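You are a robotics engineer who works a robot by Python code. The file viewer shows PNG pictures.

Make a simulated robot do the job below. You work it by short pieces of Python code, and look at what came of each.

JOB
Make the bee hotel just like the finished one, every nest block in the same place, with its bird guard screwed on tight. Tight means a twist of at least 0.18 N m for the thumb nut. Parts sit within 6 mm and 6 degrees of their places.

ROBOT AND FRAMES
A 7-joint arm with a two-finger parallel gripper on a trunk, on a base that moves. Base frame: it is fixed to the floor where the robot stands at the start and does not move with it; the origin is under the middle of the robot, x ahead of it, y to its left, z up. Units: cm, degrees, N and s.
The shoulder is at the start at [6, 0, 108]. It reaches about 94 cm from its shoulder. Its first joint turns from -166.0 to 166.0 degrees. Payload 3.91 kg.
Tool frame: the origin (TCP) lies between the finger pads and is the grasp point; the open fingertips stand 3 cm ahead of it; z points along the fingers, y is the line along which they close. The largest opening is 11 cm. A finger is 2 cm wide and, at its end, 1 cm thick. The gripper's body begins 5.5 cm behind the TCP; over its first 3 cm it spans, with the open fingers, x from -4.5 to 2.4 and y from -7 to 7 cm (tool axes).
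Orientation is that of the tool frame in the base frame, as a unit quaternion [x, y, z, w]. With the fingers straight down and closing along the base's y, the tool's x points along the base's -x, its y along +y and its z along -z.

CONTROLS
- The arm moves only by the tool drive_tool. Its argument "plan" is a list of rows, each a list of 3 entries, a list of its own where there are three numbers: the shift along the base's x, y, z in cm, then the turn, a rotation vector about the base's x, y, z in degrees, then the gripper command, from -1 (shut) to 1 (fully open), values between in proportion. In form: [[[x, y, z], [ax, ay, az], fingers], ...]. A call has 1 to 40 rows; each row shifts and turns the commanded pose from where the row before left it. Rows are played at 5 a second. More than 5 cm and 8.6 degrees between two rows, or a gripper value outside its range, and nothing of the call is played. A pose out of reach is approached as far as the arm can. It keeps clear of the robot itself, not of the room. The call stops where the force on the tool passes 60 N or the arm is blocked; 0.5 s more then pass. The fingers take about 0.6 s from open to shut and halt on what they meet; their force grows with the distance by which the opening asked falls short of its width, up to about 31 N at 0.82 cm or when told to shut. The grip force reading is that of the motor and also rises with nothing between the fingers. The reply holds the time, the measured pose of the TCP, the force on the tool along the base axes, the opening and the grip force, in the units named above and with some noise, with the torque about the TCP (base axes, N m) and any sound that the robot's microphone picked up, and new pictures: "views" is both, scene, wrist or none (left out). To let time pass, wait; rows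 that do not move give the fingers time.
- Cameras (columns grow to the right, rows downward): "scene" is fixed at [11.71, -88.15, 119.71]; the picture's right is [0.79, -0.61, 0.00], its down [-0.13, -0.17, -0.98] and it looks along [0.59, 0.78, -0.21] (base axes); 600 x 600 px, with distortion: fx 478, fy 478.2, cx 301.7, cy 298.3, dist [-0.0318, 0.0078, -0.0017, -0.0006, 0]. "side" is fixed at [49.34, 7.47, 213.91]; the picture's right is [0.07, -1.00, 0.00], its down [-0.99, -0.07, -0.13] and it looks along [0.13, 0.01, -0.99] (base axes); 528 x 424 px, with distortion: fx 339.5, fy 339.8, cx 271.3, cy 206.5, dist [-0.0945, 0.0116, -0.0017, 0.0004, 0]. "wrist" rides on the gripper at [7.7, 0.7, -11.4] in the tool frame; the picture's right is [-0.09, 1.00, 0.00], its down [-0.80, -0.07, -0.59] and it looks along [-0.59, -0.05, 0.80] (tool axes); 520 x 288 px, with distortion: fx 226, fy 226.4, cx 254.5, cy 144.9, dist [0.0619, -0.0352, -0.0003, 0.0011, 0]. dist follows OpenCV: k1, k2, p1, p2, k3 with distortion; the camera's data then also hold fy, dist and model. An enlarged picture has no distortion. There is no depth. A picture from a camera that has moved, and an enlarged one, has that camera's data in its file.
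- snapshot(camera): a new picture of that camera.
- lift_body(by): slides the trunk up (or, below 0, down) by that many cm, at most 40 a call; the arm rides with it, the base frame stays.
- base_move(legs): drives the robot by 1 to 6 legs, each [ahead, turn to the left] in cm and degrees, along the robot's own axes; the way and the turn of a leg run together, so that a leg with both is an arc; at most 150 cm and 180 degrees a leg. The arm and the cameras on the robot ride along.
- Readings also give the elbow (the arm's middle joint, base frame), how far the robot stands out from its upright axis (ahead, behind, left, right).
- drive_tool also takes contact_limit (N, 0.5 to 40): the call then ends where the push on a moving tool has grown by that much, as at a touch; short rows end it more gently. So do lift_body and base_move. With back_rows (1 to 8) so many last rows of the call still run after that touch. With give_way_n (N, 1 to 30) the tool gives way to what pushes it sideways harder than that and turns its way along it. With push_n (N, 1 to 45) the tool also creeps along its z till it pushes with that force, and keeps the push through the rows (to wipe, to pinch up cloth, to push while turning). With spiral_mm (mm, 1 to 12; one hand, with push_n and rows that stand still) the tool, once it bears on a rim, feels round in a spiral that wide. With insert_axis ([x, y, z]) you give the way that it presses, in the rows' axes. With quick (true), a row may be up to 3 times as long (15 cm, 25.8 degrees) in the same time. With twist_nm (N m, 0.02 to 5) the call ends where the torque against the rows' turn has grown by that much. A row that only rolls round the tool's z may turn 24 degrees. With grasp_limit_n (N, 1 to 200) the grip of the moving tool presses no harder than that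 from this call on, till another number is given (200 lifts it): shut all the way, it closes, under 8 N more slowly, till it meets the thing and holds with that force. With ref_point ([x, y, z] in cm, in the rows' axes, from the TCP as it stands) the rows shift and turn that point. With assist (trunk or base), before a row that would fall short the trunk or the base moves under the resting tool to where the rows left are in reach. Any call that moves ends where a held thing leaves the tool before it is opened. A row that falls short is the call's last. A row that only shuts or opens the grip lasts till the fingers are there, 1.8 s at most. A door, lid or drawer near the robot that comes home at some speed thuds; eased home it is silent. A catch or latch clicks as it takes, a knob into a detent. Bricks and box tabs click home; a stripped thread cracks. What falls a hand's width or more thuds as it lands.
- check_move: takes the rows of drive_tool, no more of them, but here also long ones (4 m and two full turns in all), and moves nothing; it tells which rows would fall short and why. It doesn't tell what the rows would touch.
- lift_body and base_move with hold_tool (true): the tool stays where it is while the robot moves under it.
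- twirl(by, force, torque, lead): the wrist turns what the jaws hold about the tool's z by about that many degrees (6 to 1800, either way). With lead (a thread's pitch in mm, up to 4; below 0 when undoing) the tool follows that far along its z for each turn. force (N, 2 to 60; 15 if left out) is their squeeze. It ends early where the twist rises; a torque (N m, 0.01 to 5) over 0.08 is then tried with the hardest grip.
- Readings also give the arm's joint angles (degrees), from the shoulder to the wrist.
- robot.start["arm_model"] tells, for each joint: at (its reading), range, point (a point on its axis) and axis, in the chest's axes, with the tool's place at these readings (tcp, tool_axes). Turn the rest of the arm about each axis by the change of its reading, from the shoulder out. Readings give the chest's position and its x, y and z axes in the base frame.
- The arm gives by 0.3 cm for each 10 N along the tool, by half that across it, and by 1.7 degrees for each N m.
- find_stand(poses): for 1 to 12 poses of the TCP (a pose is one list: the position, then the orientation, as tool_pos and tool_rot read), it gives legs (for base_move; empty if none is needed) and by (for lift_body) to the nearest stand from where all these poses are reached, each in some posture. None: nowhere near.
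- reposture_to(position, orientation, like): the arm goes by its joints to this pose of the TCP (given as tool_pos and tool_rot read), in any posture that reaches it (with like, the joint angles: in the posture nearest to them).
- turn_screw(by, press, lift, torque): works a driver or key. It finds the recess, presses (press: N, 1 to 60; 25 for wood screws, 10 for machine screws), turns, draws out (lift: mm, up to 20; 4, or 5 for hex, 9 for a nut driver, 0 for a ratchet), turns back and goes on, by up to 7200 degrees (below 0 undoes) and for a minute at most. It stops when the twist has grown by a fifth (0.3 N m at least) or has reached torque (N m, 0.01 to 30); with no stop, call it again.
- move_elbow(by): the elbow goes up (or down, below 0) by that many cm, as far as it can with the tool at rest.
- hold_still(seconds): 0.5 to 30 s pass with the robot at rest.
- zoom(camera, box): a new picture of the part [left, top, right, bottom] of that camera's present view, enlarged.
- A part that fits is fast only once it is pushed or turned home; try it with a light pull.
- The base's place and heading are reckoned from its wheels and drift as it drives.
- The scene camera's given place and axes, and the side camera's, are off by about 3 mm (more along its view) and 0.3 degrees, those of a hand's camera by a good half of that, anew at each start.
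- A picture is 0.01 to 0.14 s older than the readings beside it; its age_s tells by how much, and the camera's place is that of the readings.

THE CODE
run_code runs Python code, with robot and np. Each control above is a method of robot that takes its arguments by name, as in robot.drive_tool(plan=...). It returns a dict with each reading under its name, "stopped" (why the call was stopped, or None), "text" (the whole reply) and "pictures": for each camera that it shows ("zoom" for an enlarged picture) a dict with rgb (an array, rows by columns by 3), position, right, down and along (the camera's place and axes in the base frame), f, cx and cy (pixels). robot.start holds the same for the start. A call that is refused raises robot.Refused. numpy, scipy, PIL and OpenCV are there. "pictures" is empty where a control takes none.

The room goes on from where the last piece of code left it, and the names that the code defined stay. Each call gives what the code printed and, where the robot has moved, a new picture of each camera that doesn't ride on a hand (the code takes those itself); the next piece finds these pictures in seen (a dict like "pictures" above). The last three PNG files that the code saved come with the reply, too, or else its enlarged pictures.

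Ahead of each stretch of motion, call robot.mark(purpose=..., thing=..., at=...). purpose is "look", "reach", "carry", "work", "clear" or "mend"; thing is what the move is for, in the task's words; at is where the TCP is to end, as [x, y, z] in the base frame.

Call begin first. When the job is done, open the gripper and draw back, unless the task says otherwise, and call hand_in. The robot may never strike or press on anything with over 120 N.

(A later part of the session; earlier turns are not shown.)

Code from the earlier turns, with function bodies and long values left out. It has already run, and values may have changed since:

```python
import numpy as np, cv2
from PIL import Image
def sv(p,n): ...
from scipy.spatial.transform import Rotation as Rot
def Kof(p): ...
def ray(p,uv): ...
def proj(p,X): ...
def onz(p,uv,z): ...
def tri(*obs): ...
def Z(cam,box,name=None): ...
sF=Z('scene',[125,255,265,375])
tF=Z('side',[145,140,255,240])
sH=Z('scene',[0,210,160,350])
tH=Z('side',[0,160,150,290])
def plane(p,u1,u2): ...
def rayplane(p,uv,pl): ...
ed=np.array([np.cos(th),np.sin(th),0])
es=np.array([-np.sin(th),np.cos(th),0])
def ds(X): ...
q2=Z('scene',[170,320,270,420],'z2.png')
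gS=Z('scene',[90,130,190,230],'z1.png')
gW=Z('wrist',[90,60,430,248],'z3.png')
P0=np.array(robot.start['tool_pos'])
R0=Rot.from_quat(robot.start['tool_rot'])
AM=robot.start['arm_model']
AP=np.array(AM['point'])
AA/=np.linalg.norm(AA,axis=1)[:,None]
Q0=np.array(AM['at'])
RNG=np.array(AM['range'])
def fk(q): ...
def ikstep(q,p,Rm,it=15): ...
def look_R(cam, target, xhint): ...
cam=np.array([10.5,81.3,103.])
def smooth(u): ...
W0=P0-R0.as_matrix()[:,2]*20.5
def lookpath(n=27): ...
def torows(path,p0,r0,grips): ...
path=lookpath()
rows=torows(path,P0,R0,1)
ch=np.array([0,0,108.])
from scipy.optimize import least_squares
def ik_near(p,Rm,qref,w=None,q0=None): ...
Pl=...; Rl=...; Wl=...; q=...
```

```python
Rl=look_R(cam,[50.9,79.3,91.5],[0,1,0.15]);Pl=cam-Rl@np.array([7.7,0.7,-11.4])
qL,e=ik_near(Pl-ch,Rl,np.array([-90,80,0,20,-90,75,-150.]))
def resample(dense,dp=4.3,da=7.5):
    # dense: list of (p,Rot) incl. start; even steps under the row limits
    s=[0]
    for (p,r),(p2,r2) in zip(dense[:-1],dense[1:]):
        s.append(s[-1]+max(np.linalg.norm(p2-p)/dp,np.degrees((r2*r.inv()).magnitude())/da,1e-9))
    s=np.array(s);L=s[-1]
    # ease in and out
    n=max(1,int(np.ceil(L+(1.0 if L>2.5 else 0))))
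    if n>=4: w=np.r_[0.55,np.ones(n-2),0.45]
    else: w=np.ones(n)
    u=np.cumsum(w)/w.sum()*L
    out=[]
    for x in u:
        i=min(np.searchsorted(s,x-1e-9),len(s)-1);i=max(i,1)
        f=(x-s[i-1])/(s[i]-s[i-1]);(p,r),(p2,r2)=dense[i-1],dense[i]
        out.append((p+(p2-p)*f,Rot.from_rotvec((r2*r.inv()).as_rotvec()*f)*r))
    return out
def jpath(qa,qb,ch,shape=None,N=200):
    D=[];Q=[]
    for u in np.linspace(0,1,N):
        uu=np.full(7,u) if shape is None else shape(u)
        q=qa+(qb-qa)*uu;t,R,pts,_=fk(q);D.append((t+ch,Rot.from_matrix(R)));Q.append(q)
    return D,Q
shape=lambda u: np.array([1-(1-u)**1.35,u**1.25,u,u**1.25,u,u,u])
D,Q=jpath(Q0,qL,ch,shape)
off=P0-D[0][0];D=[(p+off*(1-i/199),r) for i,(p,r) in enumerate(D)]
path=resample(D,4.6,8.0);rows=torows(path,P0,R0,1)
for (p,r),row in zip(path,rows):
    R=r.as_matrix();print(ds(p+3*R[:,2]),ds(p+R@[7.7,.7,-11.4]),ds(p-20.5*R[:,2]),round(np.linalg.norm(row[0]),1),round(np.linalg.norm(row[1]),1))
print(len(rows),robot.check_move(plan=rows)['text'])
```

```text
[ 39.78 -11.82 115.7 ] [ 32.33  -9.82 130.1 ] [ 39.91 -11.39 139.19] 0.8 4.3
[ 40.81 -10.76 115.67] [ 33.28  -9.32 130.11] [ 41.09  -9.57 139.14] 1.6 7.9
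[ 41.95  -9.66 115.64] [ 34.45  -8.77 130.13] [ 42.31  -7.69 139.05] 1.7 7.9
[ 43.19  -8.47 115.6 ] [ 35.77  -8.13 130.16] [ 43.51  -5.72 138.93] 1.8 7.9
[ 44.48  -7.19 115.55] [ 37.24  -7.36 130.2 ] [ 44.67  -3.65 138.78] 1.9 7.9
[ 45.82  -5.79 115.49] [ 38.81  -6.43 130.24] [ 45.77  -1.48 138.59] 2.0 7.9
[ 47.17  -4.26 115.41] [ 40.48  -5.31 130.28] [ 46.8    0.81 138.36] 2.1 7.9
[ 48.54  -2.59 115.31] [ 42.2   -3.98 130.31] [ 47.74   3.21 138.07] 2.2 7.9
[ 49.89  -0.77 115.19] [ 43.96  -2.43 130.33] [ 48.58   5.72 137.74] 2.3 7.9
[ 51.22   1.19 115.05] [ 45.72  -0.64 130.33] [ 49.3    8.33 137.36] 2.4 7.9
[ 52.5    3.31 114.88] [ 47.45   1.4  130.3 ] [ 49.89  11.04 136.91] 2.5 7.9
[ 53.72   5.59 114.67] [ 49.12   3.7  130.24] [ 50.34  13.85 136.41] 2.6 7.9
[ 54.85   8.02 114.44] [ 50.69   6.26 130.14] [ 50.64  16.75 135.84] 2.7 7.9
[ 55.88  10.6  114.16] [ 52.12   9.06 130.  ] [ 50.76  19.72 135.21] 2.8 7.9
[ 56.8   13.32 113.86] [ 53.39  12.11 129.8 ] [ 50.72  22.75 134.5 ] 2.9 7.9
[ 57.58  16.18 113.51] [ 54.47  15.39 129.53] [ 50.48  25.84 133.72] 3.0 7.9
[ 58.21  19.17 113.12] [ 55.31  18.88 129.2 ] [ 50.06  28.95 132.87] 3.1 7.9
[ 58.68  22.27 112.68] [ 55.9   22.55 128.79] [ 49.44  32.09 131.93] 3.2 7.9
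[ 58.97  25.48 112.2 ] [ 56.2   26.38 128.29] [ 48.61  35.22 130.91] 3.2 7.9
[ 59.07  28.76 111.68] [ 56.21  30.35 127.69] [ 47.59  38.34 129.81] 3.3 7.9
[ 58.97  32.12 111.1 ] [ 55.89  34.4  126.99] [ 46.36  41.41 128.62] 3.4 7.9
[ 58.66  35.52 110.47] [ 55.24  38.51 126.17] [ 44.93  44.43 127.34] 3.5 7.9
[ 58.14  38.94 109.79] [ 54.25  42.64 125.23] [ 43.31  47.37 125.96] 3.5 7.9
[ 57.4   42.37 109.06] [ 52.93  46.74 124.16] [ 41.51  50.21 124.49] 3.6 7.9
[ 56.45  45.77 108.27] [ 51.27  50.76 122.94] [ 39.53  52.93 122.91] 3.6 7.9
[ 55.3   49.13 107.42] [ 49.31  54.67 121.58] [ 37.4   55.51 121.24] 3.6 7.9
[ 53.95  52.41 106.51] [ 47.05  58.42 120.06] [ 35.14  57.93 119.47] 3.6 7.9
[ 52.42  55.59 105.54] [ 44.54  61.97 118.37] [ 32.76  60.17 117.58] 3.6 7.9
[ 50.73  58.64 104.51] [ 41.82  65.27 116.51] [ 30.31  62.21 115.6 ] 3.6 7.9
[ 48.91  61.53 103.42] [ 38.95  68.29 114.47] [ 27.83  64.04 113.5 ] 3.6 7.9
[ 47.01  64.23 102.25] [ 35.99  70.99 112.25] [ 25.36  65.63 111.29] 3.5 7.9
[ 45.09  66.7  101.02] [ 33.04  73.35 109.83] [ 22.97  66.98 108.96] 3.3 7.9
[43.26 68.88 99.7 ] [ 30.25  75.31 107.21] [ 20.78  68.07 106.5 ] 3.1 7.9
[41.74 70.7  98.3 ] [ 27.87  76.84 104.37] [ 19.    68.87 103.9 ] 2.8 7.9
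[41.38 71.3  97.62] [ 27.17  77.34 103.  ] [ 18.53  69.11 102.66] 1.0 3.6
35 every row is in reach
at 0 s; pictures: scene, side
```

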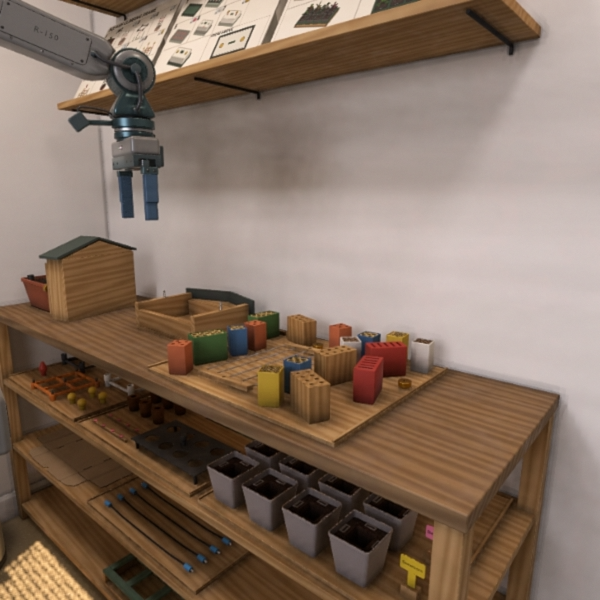

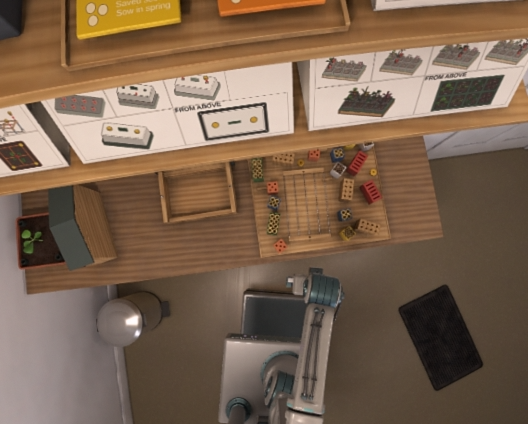

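```python
# hand sample points (tool frame) for clearance tests
def handpts(w):
    P=[]
    for sy in(-1,1):
        for x in(-1,1):
            for z,t in((3,0),(3,1),(0.1,1),(0,1.5),(-3,1.5),(-5.5,1.5)): P.append([x,sy*(w/2+t),z])
    for x in(-4.5,-1,2.4):
        for y in(-7,-3.5,0,3.5,7):
            for z in(-5.5,-8.5,-11): P.append([x,y,z])
    for x in(6,10.5):
        for y in(-2,3):
            for z in(-10,-14.5): P.append([x,y,z])
    return np.array(P)
def boxdist(P,c,ang,h):
    L=Rot.from_euler('z',-ang,degrees=True).apply(np.atleast_2d(P)-c);q=np.abs(L)-h
    return np.linalg.norm(np.maximum(q,0),axis=1)+np.minimum(q.max(1),0)
HOT=(np.array([52,76.7,94.4]),23.,np.array([15.2,5,12.7]))
for qr,shape in (([-92,77,1,37,95,-71,33],lambda u: np.array([1-(1-u)**1.9,u**1.6,u,u**1.6,u,u,u])),):
  qL,e=ik_near(Pl-ch,Rl,np.array(qr,float))
  D,Q=jpath(Q0,qL,ch,shape)
  off=P0-D[0][0];D=[(p+off*(1-i/199),r) for i,(p,r) in enumerate(D)]
  path=resample(D,4.6,8.0);rows=torows(path,P0,R0,1)
  for (p,r),row in zip(path,rows):
    R=r.as_matrix();print(ds(p+3*R[:,2]),ds(p-20.5*R[:,2]),R[:,2],round(np.linalg.norm(row[0]),1),round(np.linalg.norm(row[1]),1),boxdist(p+r.apply(handpts(11)),*HOT).min().round(1))
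  print(len(rows),robot.check_move(plan=rows)['text'])
```

```text
[ 40.98 -10.36 115.73] [ 39.93 -10.65 139.21] [ 0.04  0.02 -1.  ] 2.5 3.3 61.9
[ 43.76  -6.45 115.89] [ 40.93  -7.52 139.19] [ 0.11  0.07 -0.99] 4.6 5.8 57.8
[ 46.22  -2.34 116.18] [ 41.77  -4.42 139.16] [ 0.17  0.13 -0.98] 4.6 5.5 53.6
[ 48.32   1.97 116.59] [ 42.44  -1.34 139.1 ] [ 0.22  0.19 -0.96] 4.6 5.3 49.3
[ 50.07   6.42 117.13] [ 42.96   1.74 139.03] [ 0.25  0.26 -0.93] 4.6 5.1 45.1
[ 51.47  10.98 117.77] [ 43.31   4.84 138.93] [ 0.29  0.33 -0.9 ] 4.6 5.0 41.0
[ 52.52  15.61 118.49] [ 43.51   7.96 138.8 ] [ 0.31  0.4  -0.86] 4.6 4.9 37.0
[ 53.24  20.3  119.29] [ 43.56  11.12 138.64] [ 0.32  0.47 -0.82] 4.6 4.8 33.3
[ 53.64  25.01 120.16] [ 43.44  14.31 138.43] [ 0.33  0.54 -0.78] 4.6 4.7 29.8
[ 53.74  29.72 121.06] [ 43.15  17.57 138.16] [ 0.33  0.6  -0.73] 4.6 4.7 26.8
[ 53.56  34.41 121.98] [ 42.69  20.88 137.83] [ 0.33  0.66 -0.67] 4.6 4.7 24.4
[ 53.12  39.07 122.9 ] [ 42.04  24.28 137.42] [ 0.33  0.71 -0.62] 4.6 4.7 22.7
[ 52.43  43.69 123.78] [ 41.19  27.76 136.9 ] [ 0.33  0.76 -0.56] 4.6 4.8 20.8
[ 51.53  48.26 124.59] [ 40.12  31.36 136.26] [ 0.33  0.8  -0.5 ] 4.6 4.9 17.5
[ 50.43  52.78 125.26] [ 38.8   35.08 135.45] [ 0.33  0.84 -0.43] 4.6 5.2 14.8
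[ 49.15  57.24 125.73] [ 37.19  38.97 134.42] [ 0.34  0.87 -0.37] 4.6 5.5 13.5
[ 47.71  61.61 125.87] [ 35.26  43.04 133.1 ] [ 0.35  0.88 -0.31] 4.6 6.0 13.4
[ 46.17  65.84 125.52] [ 32.94  47.31 131.35] [ 0.39  0.89 -0.25] 4.6 6.7 13.2
[ 44.57  69.81 124.4 ] [ 30.23  51.78 129.03] [ 0.44  0.88 -0.2 ] 4.6 7.6 12.5
[ 43.18  72.97 122.43] [ 27.43  55.94 126.22] [ 0.5   0.85 -0.16] 4.2 8.0 12.4
[ 42.13  75.1  119.69] [ 24.86  59.52 123.06] [ 0.58  0.8  -0.14] 3.8 8.0 12.8
[ 41.41  76.24 116.31] [ 22.63  62.51 119.62] [ 0.66  0.74 -0.14] 3.8 8.0 13.4
[ 41.    76.46 112.44] [ 20.83  64.92 115.95] [ 0.74  0.66 -0.15] 3.9 8.0 14.0
[ 40.87  75.81 108.23] [ 19.52  66.78 112.11] [ 0.81  0.56 -0.17] 4.2 8.0 13.5
[ 40.96  74.39 103.83] [ 18.74  68.1  108.18] [ 0.87  0.46 -0.19] 4.5 8.0 10.8
[41.22 72.37 99.5 ] [ 18.48  68.9  104.33] [ 0.92  0.35 -0.21] 4.6 7.7 9.1
[41.38 71.3  97.62] [ 18.53  69.11 102.66] [ 0.93  0.29 -0.21] 2.1 3.3 8.5
27 every row is in reach
at 0 s; pictures: scene, side
```

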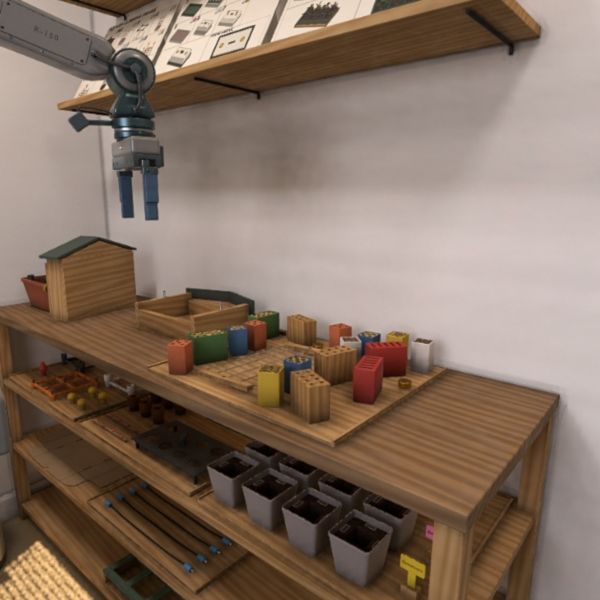

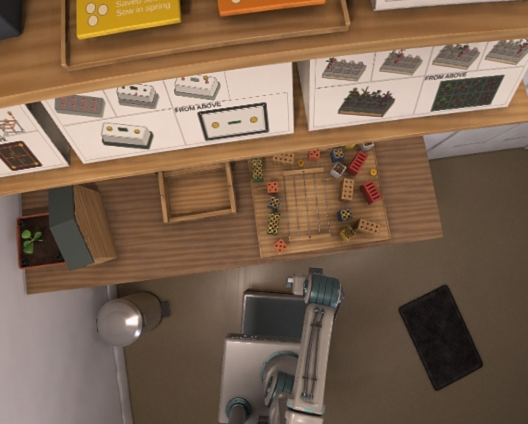

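```python
w0a=Z('wrist',[255,55,375,175]); w0b=Z('wrist',[160,75,280,175]); w0c=Z('wrist',[400,70,520,190])
sv(w0a,'w0a.png');sv(w0b,'w0b.png');sv(w0c,'w0c.png')
robot.mark(purpose='look',thing='the finished bee hotel',at=[float(a) for a in Pl])
r=robot.drive_tool(plan=rows,views='wrist');print(r['text'])
wl=r['pictures']['wrist'];sv(wl,'z1.png')
c=proj(wl,[50.9,79.3,92])[0];print(c)
wl2=Z('wrist',[int(c[0]-90),max(0,int(c[1]-50)),int(c[0]+90),int(c[1]+50)]);Image.fromarray(np.rot90(wl2['rgb'])).resize((576,1040),Image.LANCZOS).save('z2.png')
```

```text
time_s: 6.9
tool_pos: [22.96, 77.52, 98.35]
tool_rot: [0.527, 0.574, 0.543, 0.314]
wrist_force: [0.2, 1.0, -0.4]
torque: [-0.02, 0.01, -0.02]
grip_width: 11.01
gripper_force: 0.0
joint angles: [-92.6, 76.6, -2.9, 36.5, 98.4, -70.0, 32.8]
elbow: [4.49, 37.72, 113.16]
joints allow a turn about the tool's z of: [140.0, -200.0]
trunk travel left (down, up): [-52.5, 8.5]
robot x, y, heading: [-0.16, 0.21, 0.1]
stands out: [27.7, 25.0, 83.6, 25.8]
chest position: [-0.13, 0.14, 107.95]
chest axes: [[1.0, -0.0001, 0.0], [0.0001, 1.0, -0.0003], [0.0, 0.0003, 1.0]]
[264.    76.69]
at 7 s; pictures: scene, side, w0c.png, z1.png, z2.png
```

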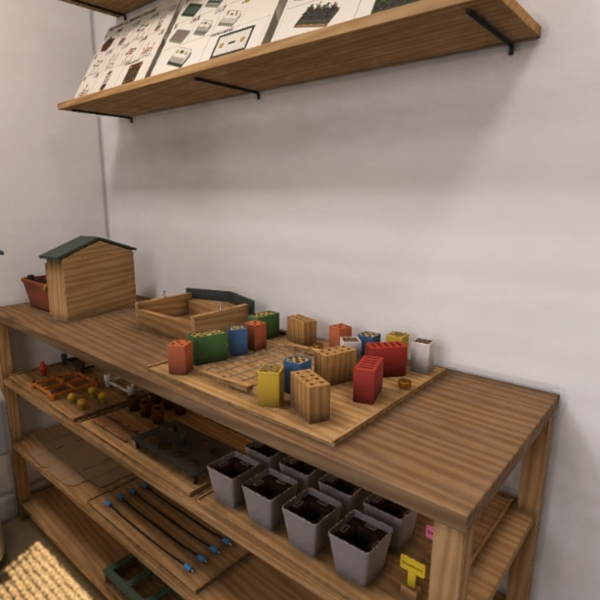

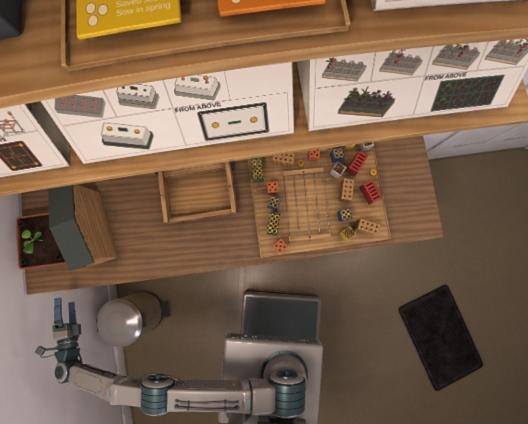

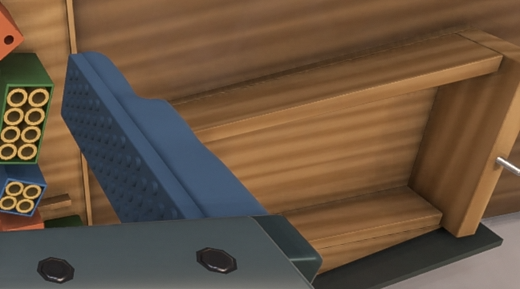

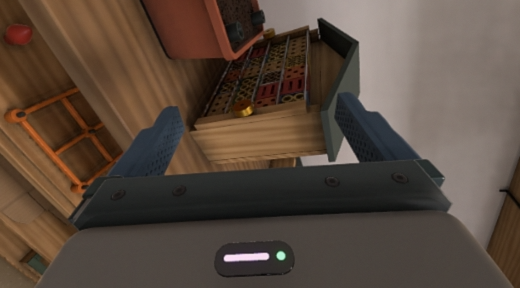

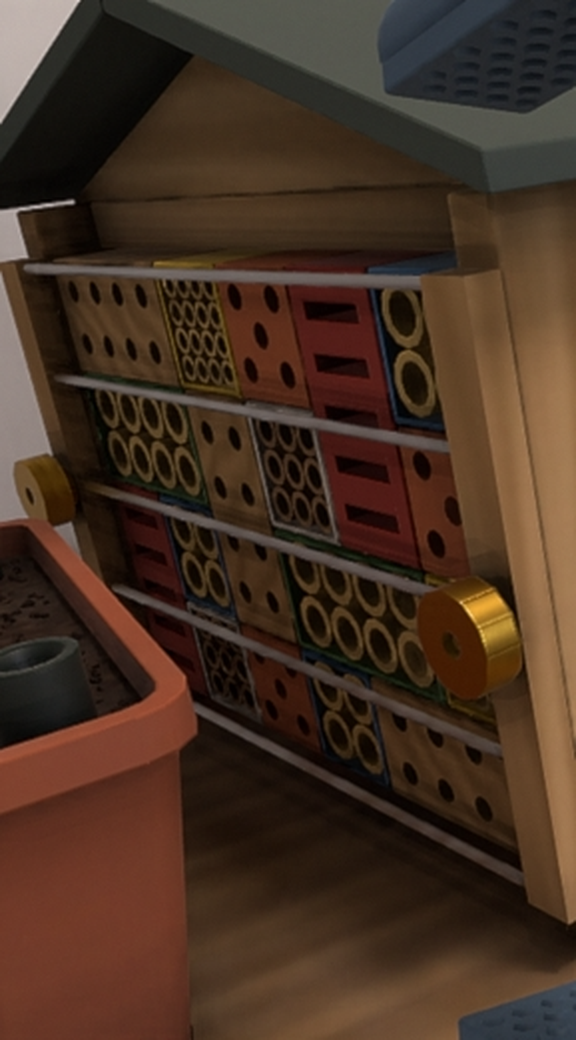

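```python
wl3=Z('wrist',[185,20,335,135]);wl4=Z('wrist',[205,25,295,75]);wl5=Z('wrist',[195,70,285,120]);wl6=Z('wrist',[240,28,330,78]);wl7=Z('wrist',[240,72,330,122])
def up(p,s=2,g=0.7):
    im=(255*(p['rgb']/255.)**g).astype(np.uint8);return cv2.resize(im,None,fx=s,fy=s,interpolation=cv2.INTER_CUBIC)
def ortho(pics,o,ex,ey,W,H,ppc,g=0.7):
    uu,vv=np.meshgrid(np.arange(int(W*ppc))/ppc,np.arange(int(H*ppc))/ppc)
    X=o+uu[...,None]*ex+vv[...,None]*ey
    out=np.zeros(uu.shape+(3,),np.uint8)
    for p in pics:
        K,d=Kof(p);C=(X-p['position'])@np.array([p['right'],p['down'],p['along']]).T
        x=C[...,0]/C[...,2];y=C[...,1]/C[...,2];r2=x*x+y*y;k=1+d[0]*r2+d[1]*r2*r2
        xd=x*k+2*d[2]*x*y+d[3]*(r2+2*x*x);yd=y*k+d[2]*(r2+2*y*y)+2*d[3]*x*y
        mx=(xd*K[0,0]+K[0,2]).astype(np.float32);my=(yd*K[1,1]+K[1,2]).astype(np.float32)
        im=cv2.remap(p['rgb'],mx,my,cv2.INTER_CUBIC);h,w=p['rgb'].shape[:2]
        m=(mx>1)&(my>1)&(mx<w-2)&(my<h-2)&(C[...,2]>0);out[m]=im[m]
    return (255*(out/255.)**g).astype(np.uint8)
a23=np.radians(23);n=np.array([-np.sin(a23),np.cos(a23),0]);t=np.array([np.cos(a23),np.sin(a23),0])
C0=np.array([51.2,78.8,91.])
im=ortho([wl,wl3,wl2,wl4,wl5,wl6,wl7],C0+t*17+[0,0,13],-t,np.array([0,0,-1.]),34,24,30)
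Image.fromarray(im).save('z1.png')
Image.fromarray(up(wl3)).save('z2.png')
```

```text
at 7 s; pictures: z1.png, z2.png
```

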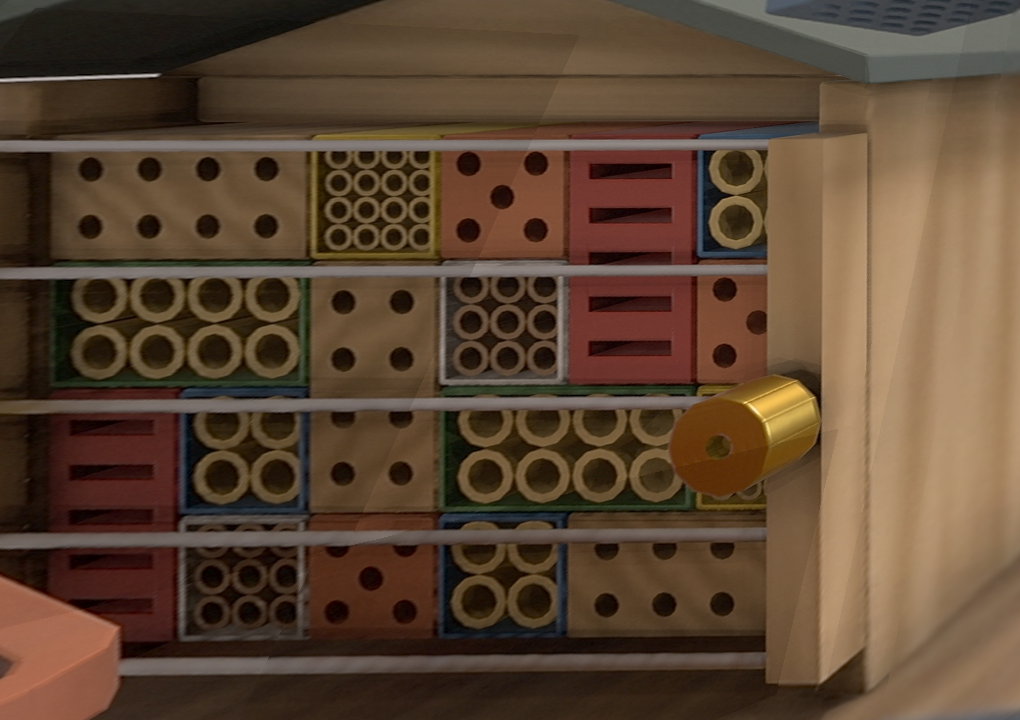

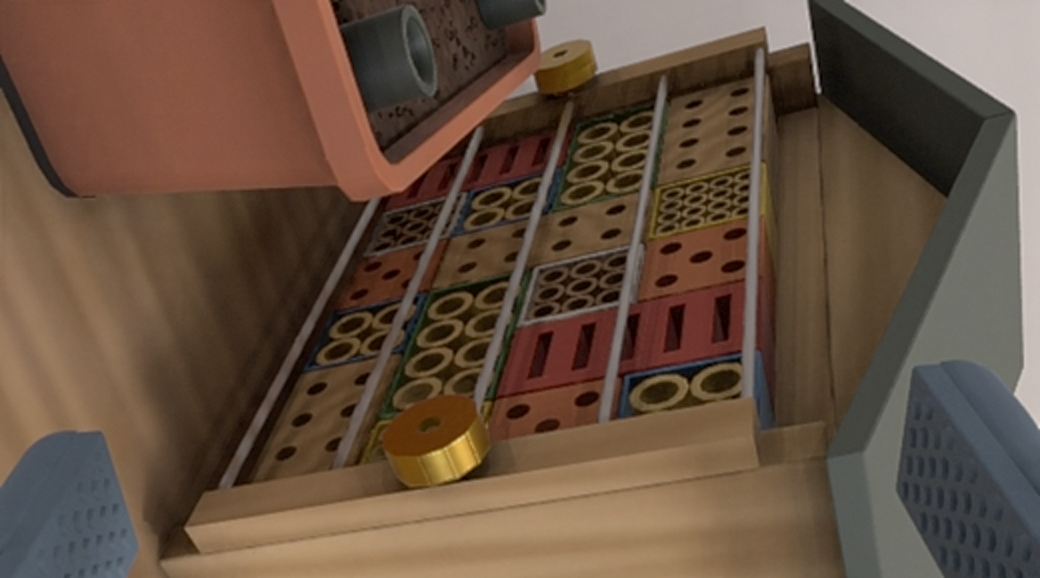

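```python
def tiles(cam,boxes): return [Z(cam,b) for b in boxes]
sideT=tiles('side',[[x,y,x+88,y+71] for x in (150,195,240,275,310) for y in (135,185)])
sceneT=tiles('scene',[[x,y,x+100,y+100] for x,y in ((130,275),(160,310),(200,280),(240,330),(270,295),(290,345),(345,310))])
def oview(pics,z,d0,d1,s0,s1,ppc,g=0.8):
    # picture: up = +d, left = +s
    return ortho(pics,ed*d1+es*s1+[0,0,z],-es,-ed,s1-s0,d1-d0,ppc,g)
for nm,pp in (('z1.png',sideT),('z2.png',sceneT),('z3.png',[gW,w0c,w0a,w0b])):
    Image.fromarray(oview(pp,89.3,45,92,-52,4,20)).save(nm)
```

```text
at 7 s; pictures: z1.png, z2.png, z3.png
```

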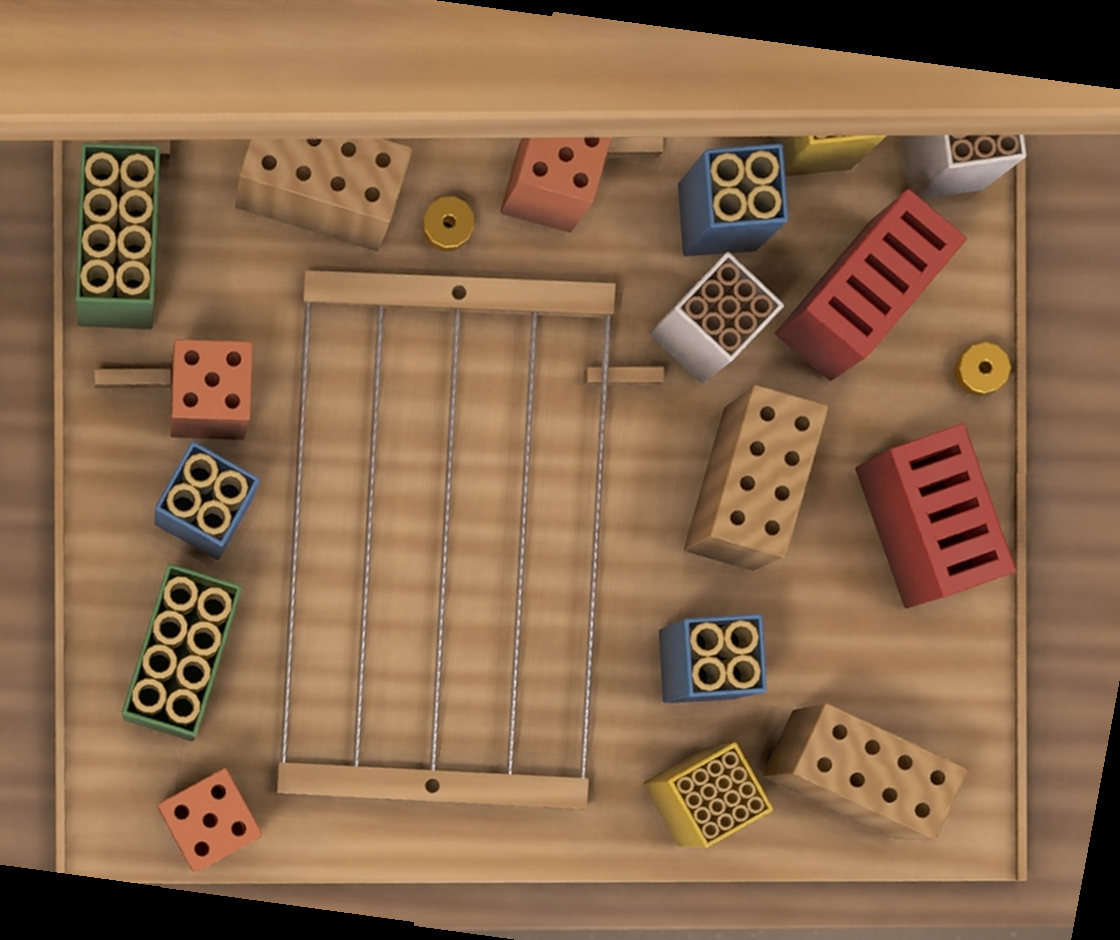

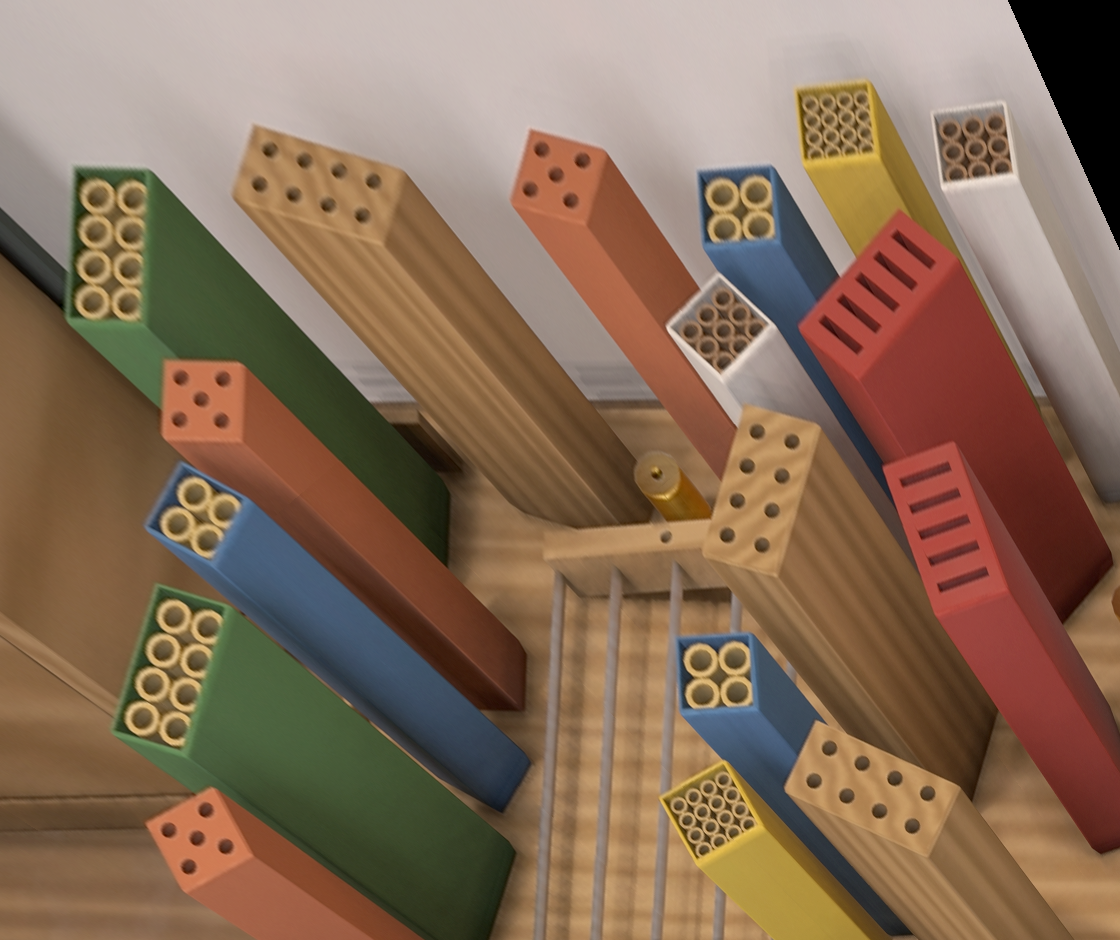

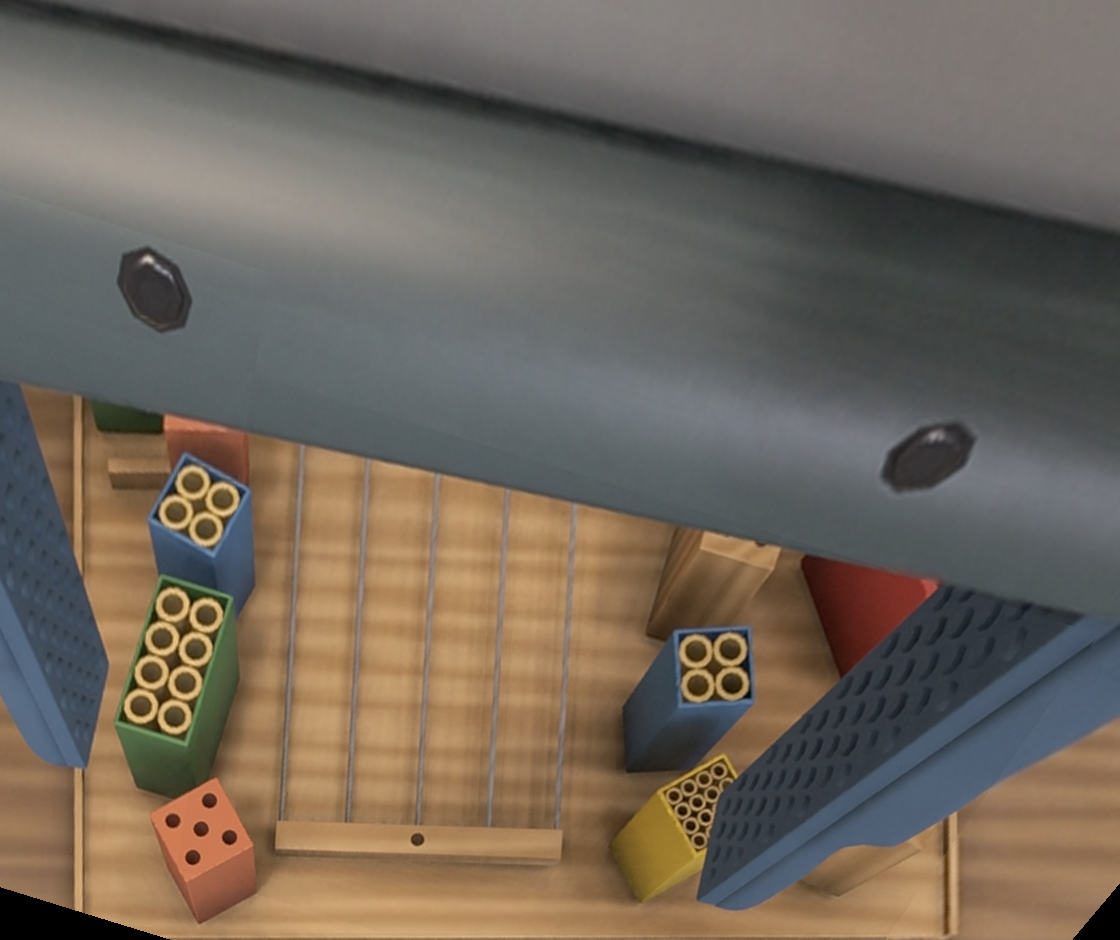

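```python
def opt(uv,z=89.3,d1=92,s1=4,ppc=20): return ed*(d1-uv[1]/ppc)+es*(s1-uv[0]/ppc)+np.array([0,0,z])
def oray(p,uv,**k):
    X=opt(uv,**k);o=np.array(p['position'],float);v=X-o;return o,v/np.linalg.norm(v)
OS=oview(sideT,89.3,45,92,-52,4,20);OC=oview(sceneT,89.3,45,92,-52,4,20);OW=oview([gW,w0c,w0a,w0b],89.3,45,92,-52,4,20)
def dark(im,uv,r=11):
    g=im.astype(float).mean(2);u,v=uv
    for it in range(4):
        ui,vi=int(round(u)),int(round(v));w=g[vi-r:vi+r+1,ui-r:ui+r+1];yy,xx=np.mgrid[-r:r+1,-r:r+1]
        m=(xx**2+yy**2)<=r*r;hi=np.percentile(w[m],85);lo=np.percentile(w[m],15)
        ww=np.clip(((hi*0.7+lo*0.3)-w)/((hi-lo)*0.4),0,1)*m
        u=ui+(ww*xx).sum()/ww.sum();v=vi+(ww*yy).sum()/ww.sum()
    return u,v
H={'O1':([(210,821),(218,792),(181,812),(238,828),(201,849)],(-12.5,18),(-9,9)),
'O2':([(212,379),(191,357),(233,358),(190,400),(232,401)],(-10,20),None),
'O3':([(566,154),(540,169),(580,180)],(-10,21),None),
'W1':([(269,162),(303,173),(338,183),(372,194),(348,149),(383,160)],(-10,21),None),
'W2':([(767,413),(802,424),(757,448),(792,458),(747,483),(782,493),(737,518),(772,527)],(-10,18),None),
'W3':([(839,732),(872,747),(905,762),(937,777),(824,765),(857,780),(890,795),(922,810)],(-10,16),None)}
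OBS=[] # (landmark, camera, origin, dir, sigma_rad, extra)
def addobs(l,c,ov,sig,ex=None): OBS.append((l,c,ov[0],ov[1],sig,ex))
for k,(pts,oc,ow) in H.items():
    for i,uv in enumerate(pts):
        a_=dark(OS,uv);b_=dark(OC,(uv[0]+oc[0],uv[1]+oc[1]))
        addobs(f'{k}_{i}','side',oray(sideT[0],a_),4e-4);addobs(f'{k}_{i}','scene',oray(sceneT[0],b_),4e-4)
        if ow: addobs(f'{k}_{i}','wrist',oray(w0a,dark(OW,(uv[0]+ow[0],uv[1]+ow[1]))),1.5e-3,(P0,R0,0))
        if i==0:print(k,np.array(a_),np.array(b_))
def add(l,side=None,scene=None,w0=None,sig=6e-4):
    if side: addobs(l,'side',oray(sideT[0],side),sig)
    if scene: addobs(l,'scene',oray(sceneT[0],scene),sig)
    if w0: addobs(l,'wrist',oray(w0a,w0),2e-3,(P0,R0,0))
add('B2a',(685,617),(677,635),(673,630));add('B2b',(764,615),(754,632),(751,627));add('B2c',(766,693),(757,709),(754,703))
add('B1a',(193,443),(183,463),(186,453));add('B1b',(155,511),(146,529),(149,519))
add('GholeN',dark(OS,(432,785)),None,dark(OW,(417,840)));addobs('GholeN','scene',ray(q2,(323,339)),4e-4)
add('GholeF',dark(OS,(459,292)),(666,537))
add('N1',(448.5,221),(656,472));add('N2',(985,367));addobs('N2','scene',ray(Z('scene',[320,305,440,425]),(423,376)),4e-4)
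addobs('studL','scene',ray(sF,(169,194)),6e-4);addobs('studL','side',ray(tF,(101,241)),1e-3)
addobs('studR','scene',ray(sF,(411,245)),6e-4);addobs('studR','side',ray(tF,(394,196)),1e-3)
addobs('FL','scene',ray(sF,(44,245)),6e-4);addobs('FL','side',ray(tF,(111,350)),1e-3)
addobs('FR','scene',ray(sF,(298,311)),6e-4);addobs('FR','side',ray(tF,(420,305)),1e-3)
st=robot.hold_still.__doc__ if False else None
gT2=Z('side',[20,285,108,356],'z1.png')
PL1=np.array(r['tool_pos']);RL1=Rot.from_quat(r['tool_rot'])
for y in (5.5,6.5,-5.5,-6.5):
    for x in (-1,1): print(x,y,proj(gT2,PL1+RL1.apply([x,y,3])))
Image.fromarray(up(w0c)).save('z2.png')
Image.fromarray(oview(sideT,89.5,60,86,4,40,30)).save('z3.png')
```

```text
O1 [209.66 820.03] [196.81 838.06]
O2 [211.68 379.15] [200.63 399.01]
O3 [565.52 154.11] [555.62 174.63]
W1 [268.57 162.44] [258.99 184.13]
W2 [766.91 413.44] [756.69 431.38]
W3 [839.3  731.73] [829.11 747.87]
-1 5.5 [[255.43  88.67]]
1 5.5 [[219.73  95.59]]
-1 6.5 [[248.46  86.87]]
1 6.5 [[212.42  93.84]]
-1 -5.5 [[325.05 106.64]]
1 -5.5 [[292.67 113.05]]
-1 -6.5 [[330.79 108.13]]
1 -6.5 [[298.69 114.49]]
at 7 s; pictures: z1.png, z2.png, z3.png
```

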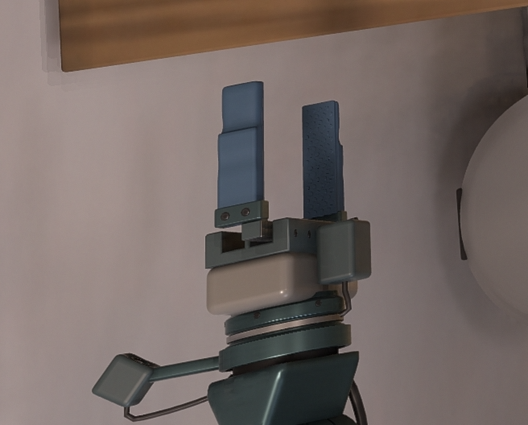

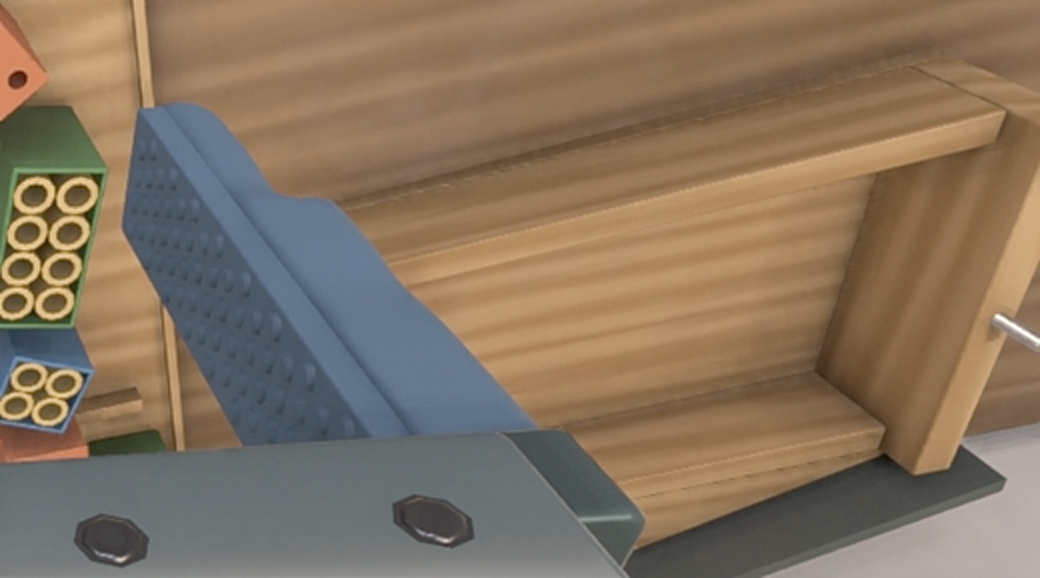

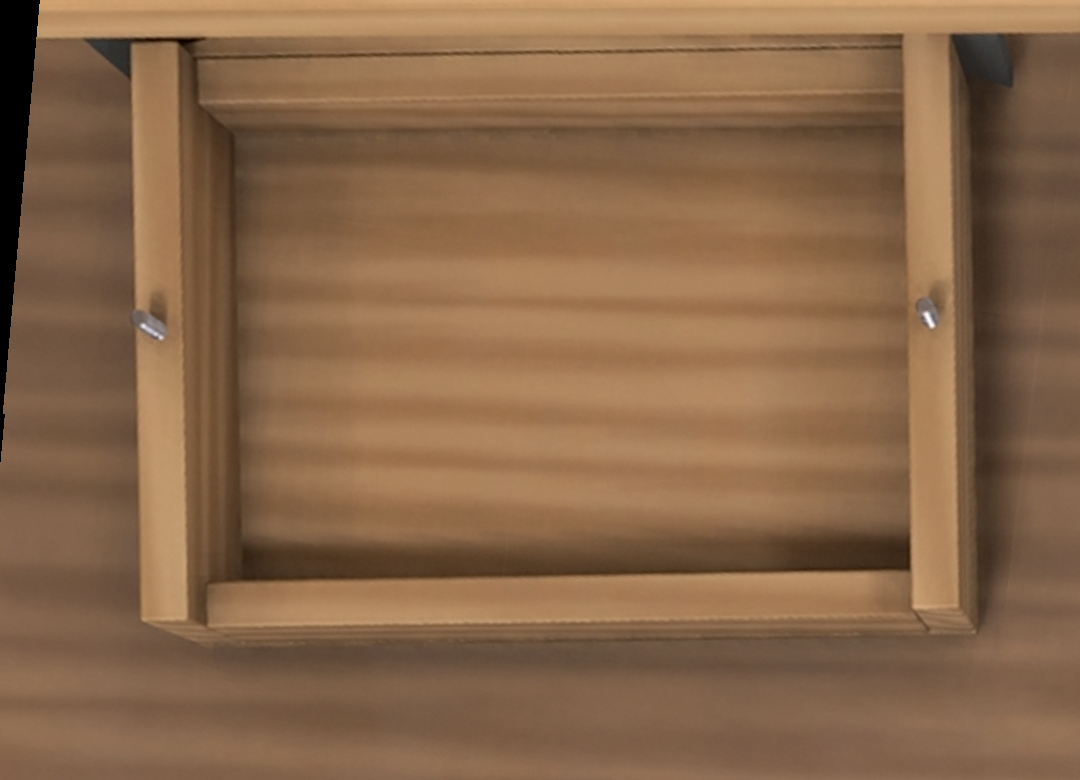

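```python
KNOWN={}
def addknown(name,loc,Pt,Rt,stand,cam,p,uv,sig):
    KNOWN[name]=(np.array(Pt)+Rt.apply(loc),stand)
    addobs(name,cam,ray(p,uv),sig,(Pt,Rt,stand) if cam=='wrist' else None)
for i,(loc,uv) in enumerate([([1,5.5,3],(202,527.3)),([-1,5.5,3],(267,525.6)),([1,-6.5,3],(343,543.2)),([-1,-6.5,3],(413.4,541))]):
    addknown(f'k0s{i}',loc,P0,R0,0,'scene',gS,uv,1.2e-3)
for i,(loc,uv) in enumerate([([1,6.5,3],(222,87.3)),([-1,6.5,3],(258,80.7)),([1,-5.5,3],(302.3,106.2)),([-1,-5.5,3],(335,100))]):
    addknown(f'k1t{i}',loc,PL1,RL1,0,'side',gT2,uv,1.6e-3)
# wrist view of frame corners and hotel
addobs('FInBL','wrist',ray(w0c,(818/2,373/2)),1.5e-3,(P0,R0,0));addobs('FInBL','scene',ray(sF,(274,296)),8e-4)
addobs('FInBL','side',oray(sideT[0],(233,132),z=89.5,d1=86,s1=40,ppc=30),8e-4)
addobs('studLb','wrist',ray(w0c,(997/2,321/2)),1.5e-3,(P0,R0,0));addobs('studLb','scene',ray(sF,(170,223)),8e-4)
addobs('studLb','side',oray(sideT[0],(158,331),z=89.5,d1=86,s1=40,ppc=30),8e-4)
addobs('ridgeF','scene',ray(sH,(304,136)),8e-4);addobs('ridgeF','side',ray(tH,(191,218)),1e-3);addobs('ridgeF','wrist',ray(wl3,(1016/2,113/2)),2e-3,(PL1,RL1,0))
addobs('eaveF','scene',ray(sH,(148,209)),8e-4);addobs('eaveF','side',ray(tH,(257,354)),1e-3);addobs('eaveF','wrist',ray(wl3,(858/2,455/2)),3e-3,(PL1,RL1,0))
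print(proj(w0c,P0+R0.apply([[1,5.5,3],[-1,5.5,3]]))*2)
CAL={'side':np.zeros(6),'scene':np.zeros(6),'wrist':np.zeros(6),'stand':{0:np.zeros(3)}}
def standT(k,C=None):
    C=C or CAL;v=C['stand'][k];R=Rot.from_euler('z',v[2],degrees=True);piv=np.array([65.,0,0])
    return R,piv+np.array([v[0],v[1],0])-R.apply(piv)   # robot's reading frame -> map
def corr(cam,o,v,ex,C=None):
    C=C or CAL;c=C[cam]
    if cam!='wrist': return o+c[:3],Rot.from_rotvec(np.radians(c[3:])).apply(v)
    Pt,Rt,k=ex;o=o+Rt.apply(c[:3]);v=Rot.from_rotvec(Rt.apply(np.radians(c[3:]))).apply(v)
    R,t=standT(k,C);return R.apply(o)+t,R.apply(v)
def solveBA(verbose=True):
    ks=[k for k in CAL['stand'] if k>0]
    L={}
    for ob in OBS: L.setdefault(ob[0],[]).append(ob)
    def unpack(x):
        C={'side':x[0:6],'scene':x[6:12],'wrist':x[12:18],'stand':{0:np.zeros(3)}}
        for i,k in enumerate(ks):C['stand'][k]=x[18+3*i:21+3*i]
        return C
    def res(x,out=None):
        C=unpack(x);rr=[x[0:3]/0.3,x[3:6]/0.25,x[6:9]/0.3,x[9:12]/0.25,x[12:15]/0.15,x[15:18]/0.15,x[18:]/3]
        for l,obs in L.items():
            rays=[corr(c,o,v,ex,C)+(s,) for _,c,o,v,s,ex in obs]
            if l in KNOWN:
                X,k=KNOWN[l];R,t=standT(k,C);X=R.apply(X)+t
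            else:
                if len(rays)<2: continue
                X=np.array([65,0,88.])
                for it in range(2):
                    A=np.zeros((3,3));b=np.zeros(3)
                    for o,v,s in rays:
                        M=(np.eye(3)-np.outer(v,v))/(s*np.linalg.norm(X-o))**2;A+=M;b+=M@o
                    X=np.linalg.solve(A,b)
            e=[np.cross(v,X-o) for o,v,s in rays]
            rr+= [ee/(s*np.linalg.norm(X-o)) for ee,(o,v,s) in zip(e,rays)]
            if out is not None: out[l]=(X,[round(float(np.linalg.norm(ee)),2) for ee in e])
        return np.concatenate(rr)
    x0=np.concatenate([CAL['side'],CAL['scene'],CAL['wrist']]+[CAL['stand'][k] for k in ks])
    s=least_squares(res,x0,loss='soft_l1',f_scale=2,diff_step=None,x_scale=0.1)
    CAL.update(unpack(s.x));out={};res(s.x,out)
    print({k:v for k,v in CAL.items()})
    return out
LM=solveBA()
for l,(X,e) in LM.items(): print(l,ds(X),e)
```

```text
[[124.89 111.96]
 [108.9  236.81]]
{'side': array([-0.03,  0.12,  0.15,  0.09,  0.19, -0.03]), 'scene': array([ 0.22,  0.04, -0.29,  0.13,  0.04, -0.23]), 'wrist': array([ 0.04, -0.02, -0.09,  0.11, -0.04, -0.07]), 'stand': {0: array([0., 0., 0.])}}
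O1_0 [50.61 -6.08 89.23] [0.02, 0.01, 0.01]
O1_1 [52.04 -6.5  89.22] [0.02, 0.01, 0.01]
O1_2 [51.02 -4.66 89.23] [0.02, 0.01, 0.01]
O1_3 [50.19 -7.51 89.23] [0.02, 0.01, 0.01]
O1_4 [49.18 -5.66 89.24] [0.02, 0.01, 0.01]
O2_0 [72.7  -6.2  89.17] [0.01, 0.01]
O2_1 [73.78 -5.18 89.17] [0.01, 0.01]
O2_2 [73.72 -7.28 89.16] [0.01, 0.01]
O2_3 [71.68 -5.12 89.18] [0.01, 0.01]
O2_4 [71.61 -7.22 89.17] [0.0, 0.0]
O3_0 [ 83.96 -23.93  89.09] [0.0, 0.0]
O3_1 [ 83.22 -22.64  89.1 ] [0.01, 0.01]
O3_2 [ 82.67 -24.66  89.09] [0.01, 0.0]
W1_0 [83.55 -9.06 89.12] [0.0, 0.0]
W1_1 [ 83.01 -10.77  89.12] [0.01, 0.01]
W1_2 [ 82.49 -12.51  89.12] [0.0, 0.0]
W1_3 [ 81.96 -14.22  89.12] [0.01, 0.01]
W1_4 [ 84.22 -13.05  89.11] [0.0, 0.0]
W1_5 [ 83.68 -14.77  89.11] [0.0, 0.0]
W2_0 [ 70.97 -34.01  89.1 ] [0.0, 0.0]
W2_1 [ 70.48 -35.75  89.09] [0.01, 0.0]
W2_2 [ 69.23 -33.51  89.1 ] [0.01, 0.0]
W2_3 [ 68.73 -35.25  89.09] [0.0, 0.0]
W2_4 [ 67.49 -33.02  89.11] [0.0, 0.0]
W2_5 [ 66.99 -34.76  89.1 ] [0.01, 0.0]
W2_6 [ 65.76 -32.52  89.11] [0.0, 0.0]
W2_7 [ 65.26 -34.26  89.11] [0.0, 0.0]
W3_0 [ 55.03 -37.64  89.13] [0.0, 0.0]
W3_1 [ 54.27 -39.27  89.12] [0.0, 0.0]
W3_2 [ 53.51 -40.91  89.12] [0.0, 0.0]
W3_3 [ 52.74 -42.54  89.12] [0.01, 0.0]
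W3_4 [ 53.39 -36.87  89.14] [0.0, 0.0]
W3_5 [ 52.63 -38.51  89.13] [0.0, 0.0]
W3_6 [ 51.86 -40.13  89.13] [0.0, 0.0]
W3_7 [ 51.11 -41.78  89.13] [0.0, 0.0]
B2a [ 60.81 -29.93  89.08] [0.03, 0.03, 0.06]
B2b [ 60.89 -33.85  89.11] [0.02, 0.01, 0.05]
B2c [ 57.02 -33.99  89.11] [0.05, 0.02, 0.05]
B1a [69.51 -5.28 89.17] [0.01, 0.0, 0.04]
B1b [66.15 -3.42 89.18] [0.07, 0.04, 0.05]
GholeN [ 52.46 -17.82  83.97] [0.0, 0.0, 0.0]
GholeF [ 78.19 -19.23  83.88] [0.0, 0.0]
N1 [ 81.91 -18.72  83.91] [0.02, 0.01]
N2 [ 74.29 -46.72  83.87] [0.03, 0.01]
studL [74.44 34.87 91.85] [0.08, 0.16]
studR [74.88  9.15 91.71] [0.04, 0.11]
FL [65.03 35.67 89.64] [0.02, 0.06]
FR [65.34  8.29 89.43] [0.04, 0.11]
k0s0 [ 39.49  -6.82 115.71] [0.02]
k0s1 [ 41.45  -7.24 115.71] [0.02]
k0s2 [ 37.   -18.56 115.71] [0.02]
k0s3 [ 38.96 -18.97 115.71] [0.03]
k1t0 [ 42.93  71.03 104.12] [0.02]
k1t1 [ 43.02  69.08 103.7 ] [0.04]
k1t2 [40.19 73.38 92.68] [0.07]
k1t3 [40.29 71.43 92.25] [0.09]
FInBL [82.91 34.59 82.88] [0.04, 0.08, 0.07]
studLb [74.63 35.07 89.69] [0.07, 0.03, 0.04]
ridgeF [ 66.21  68.74 107.18] [0.08, 0.05, 0.04]
eaveF [ 51.43  65.72 102.17] [0.04, 0.1, 0.05]
at 7 s; pictures: none, as the robot has not moved
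```

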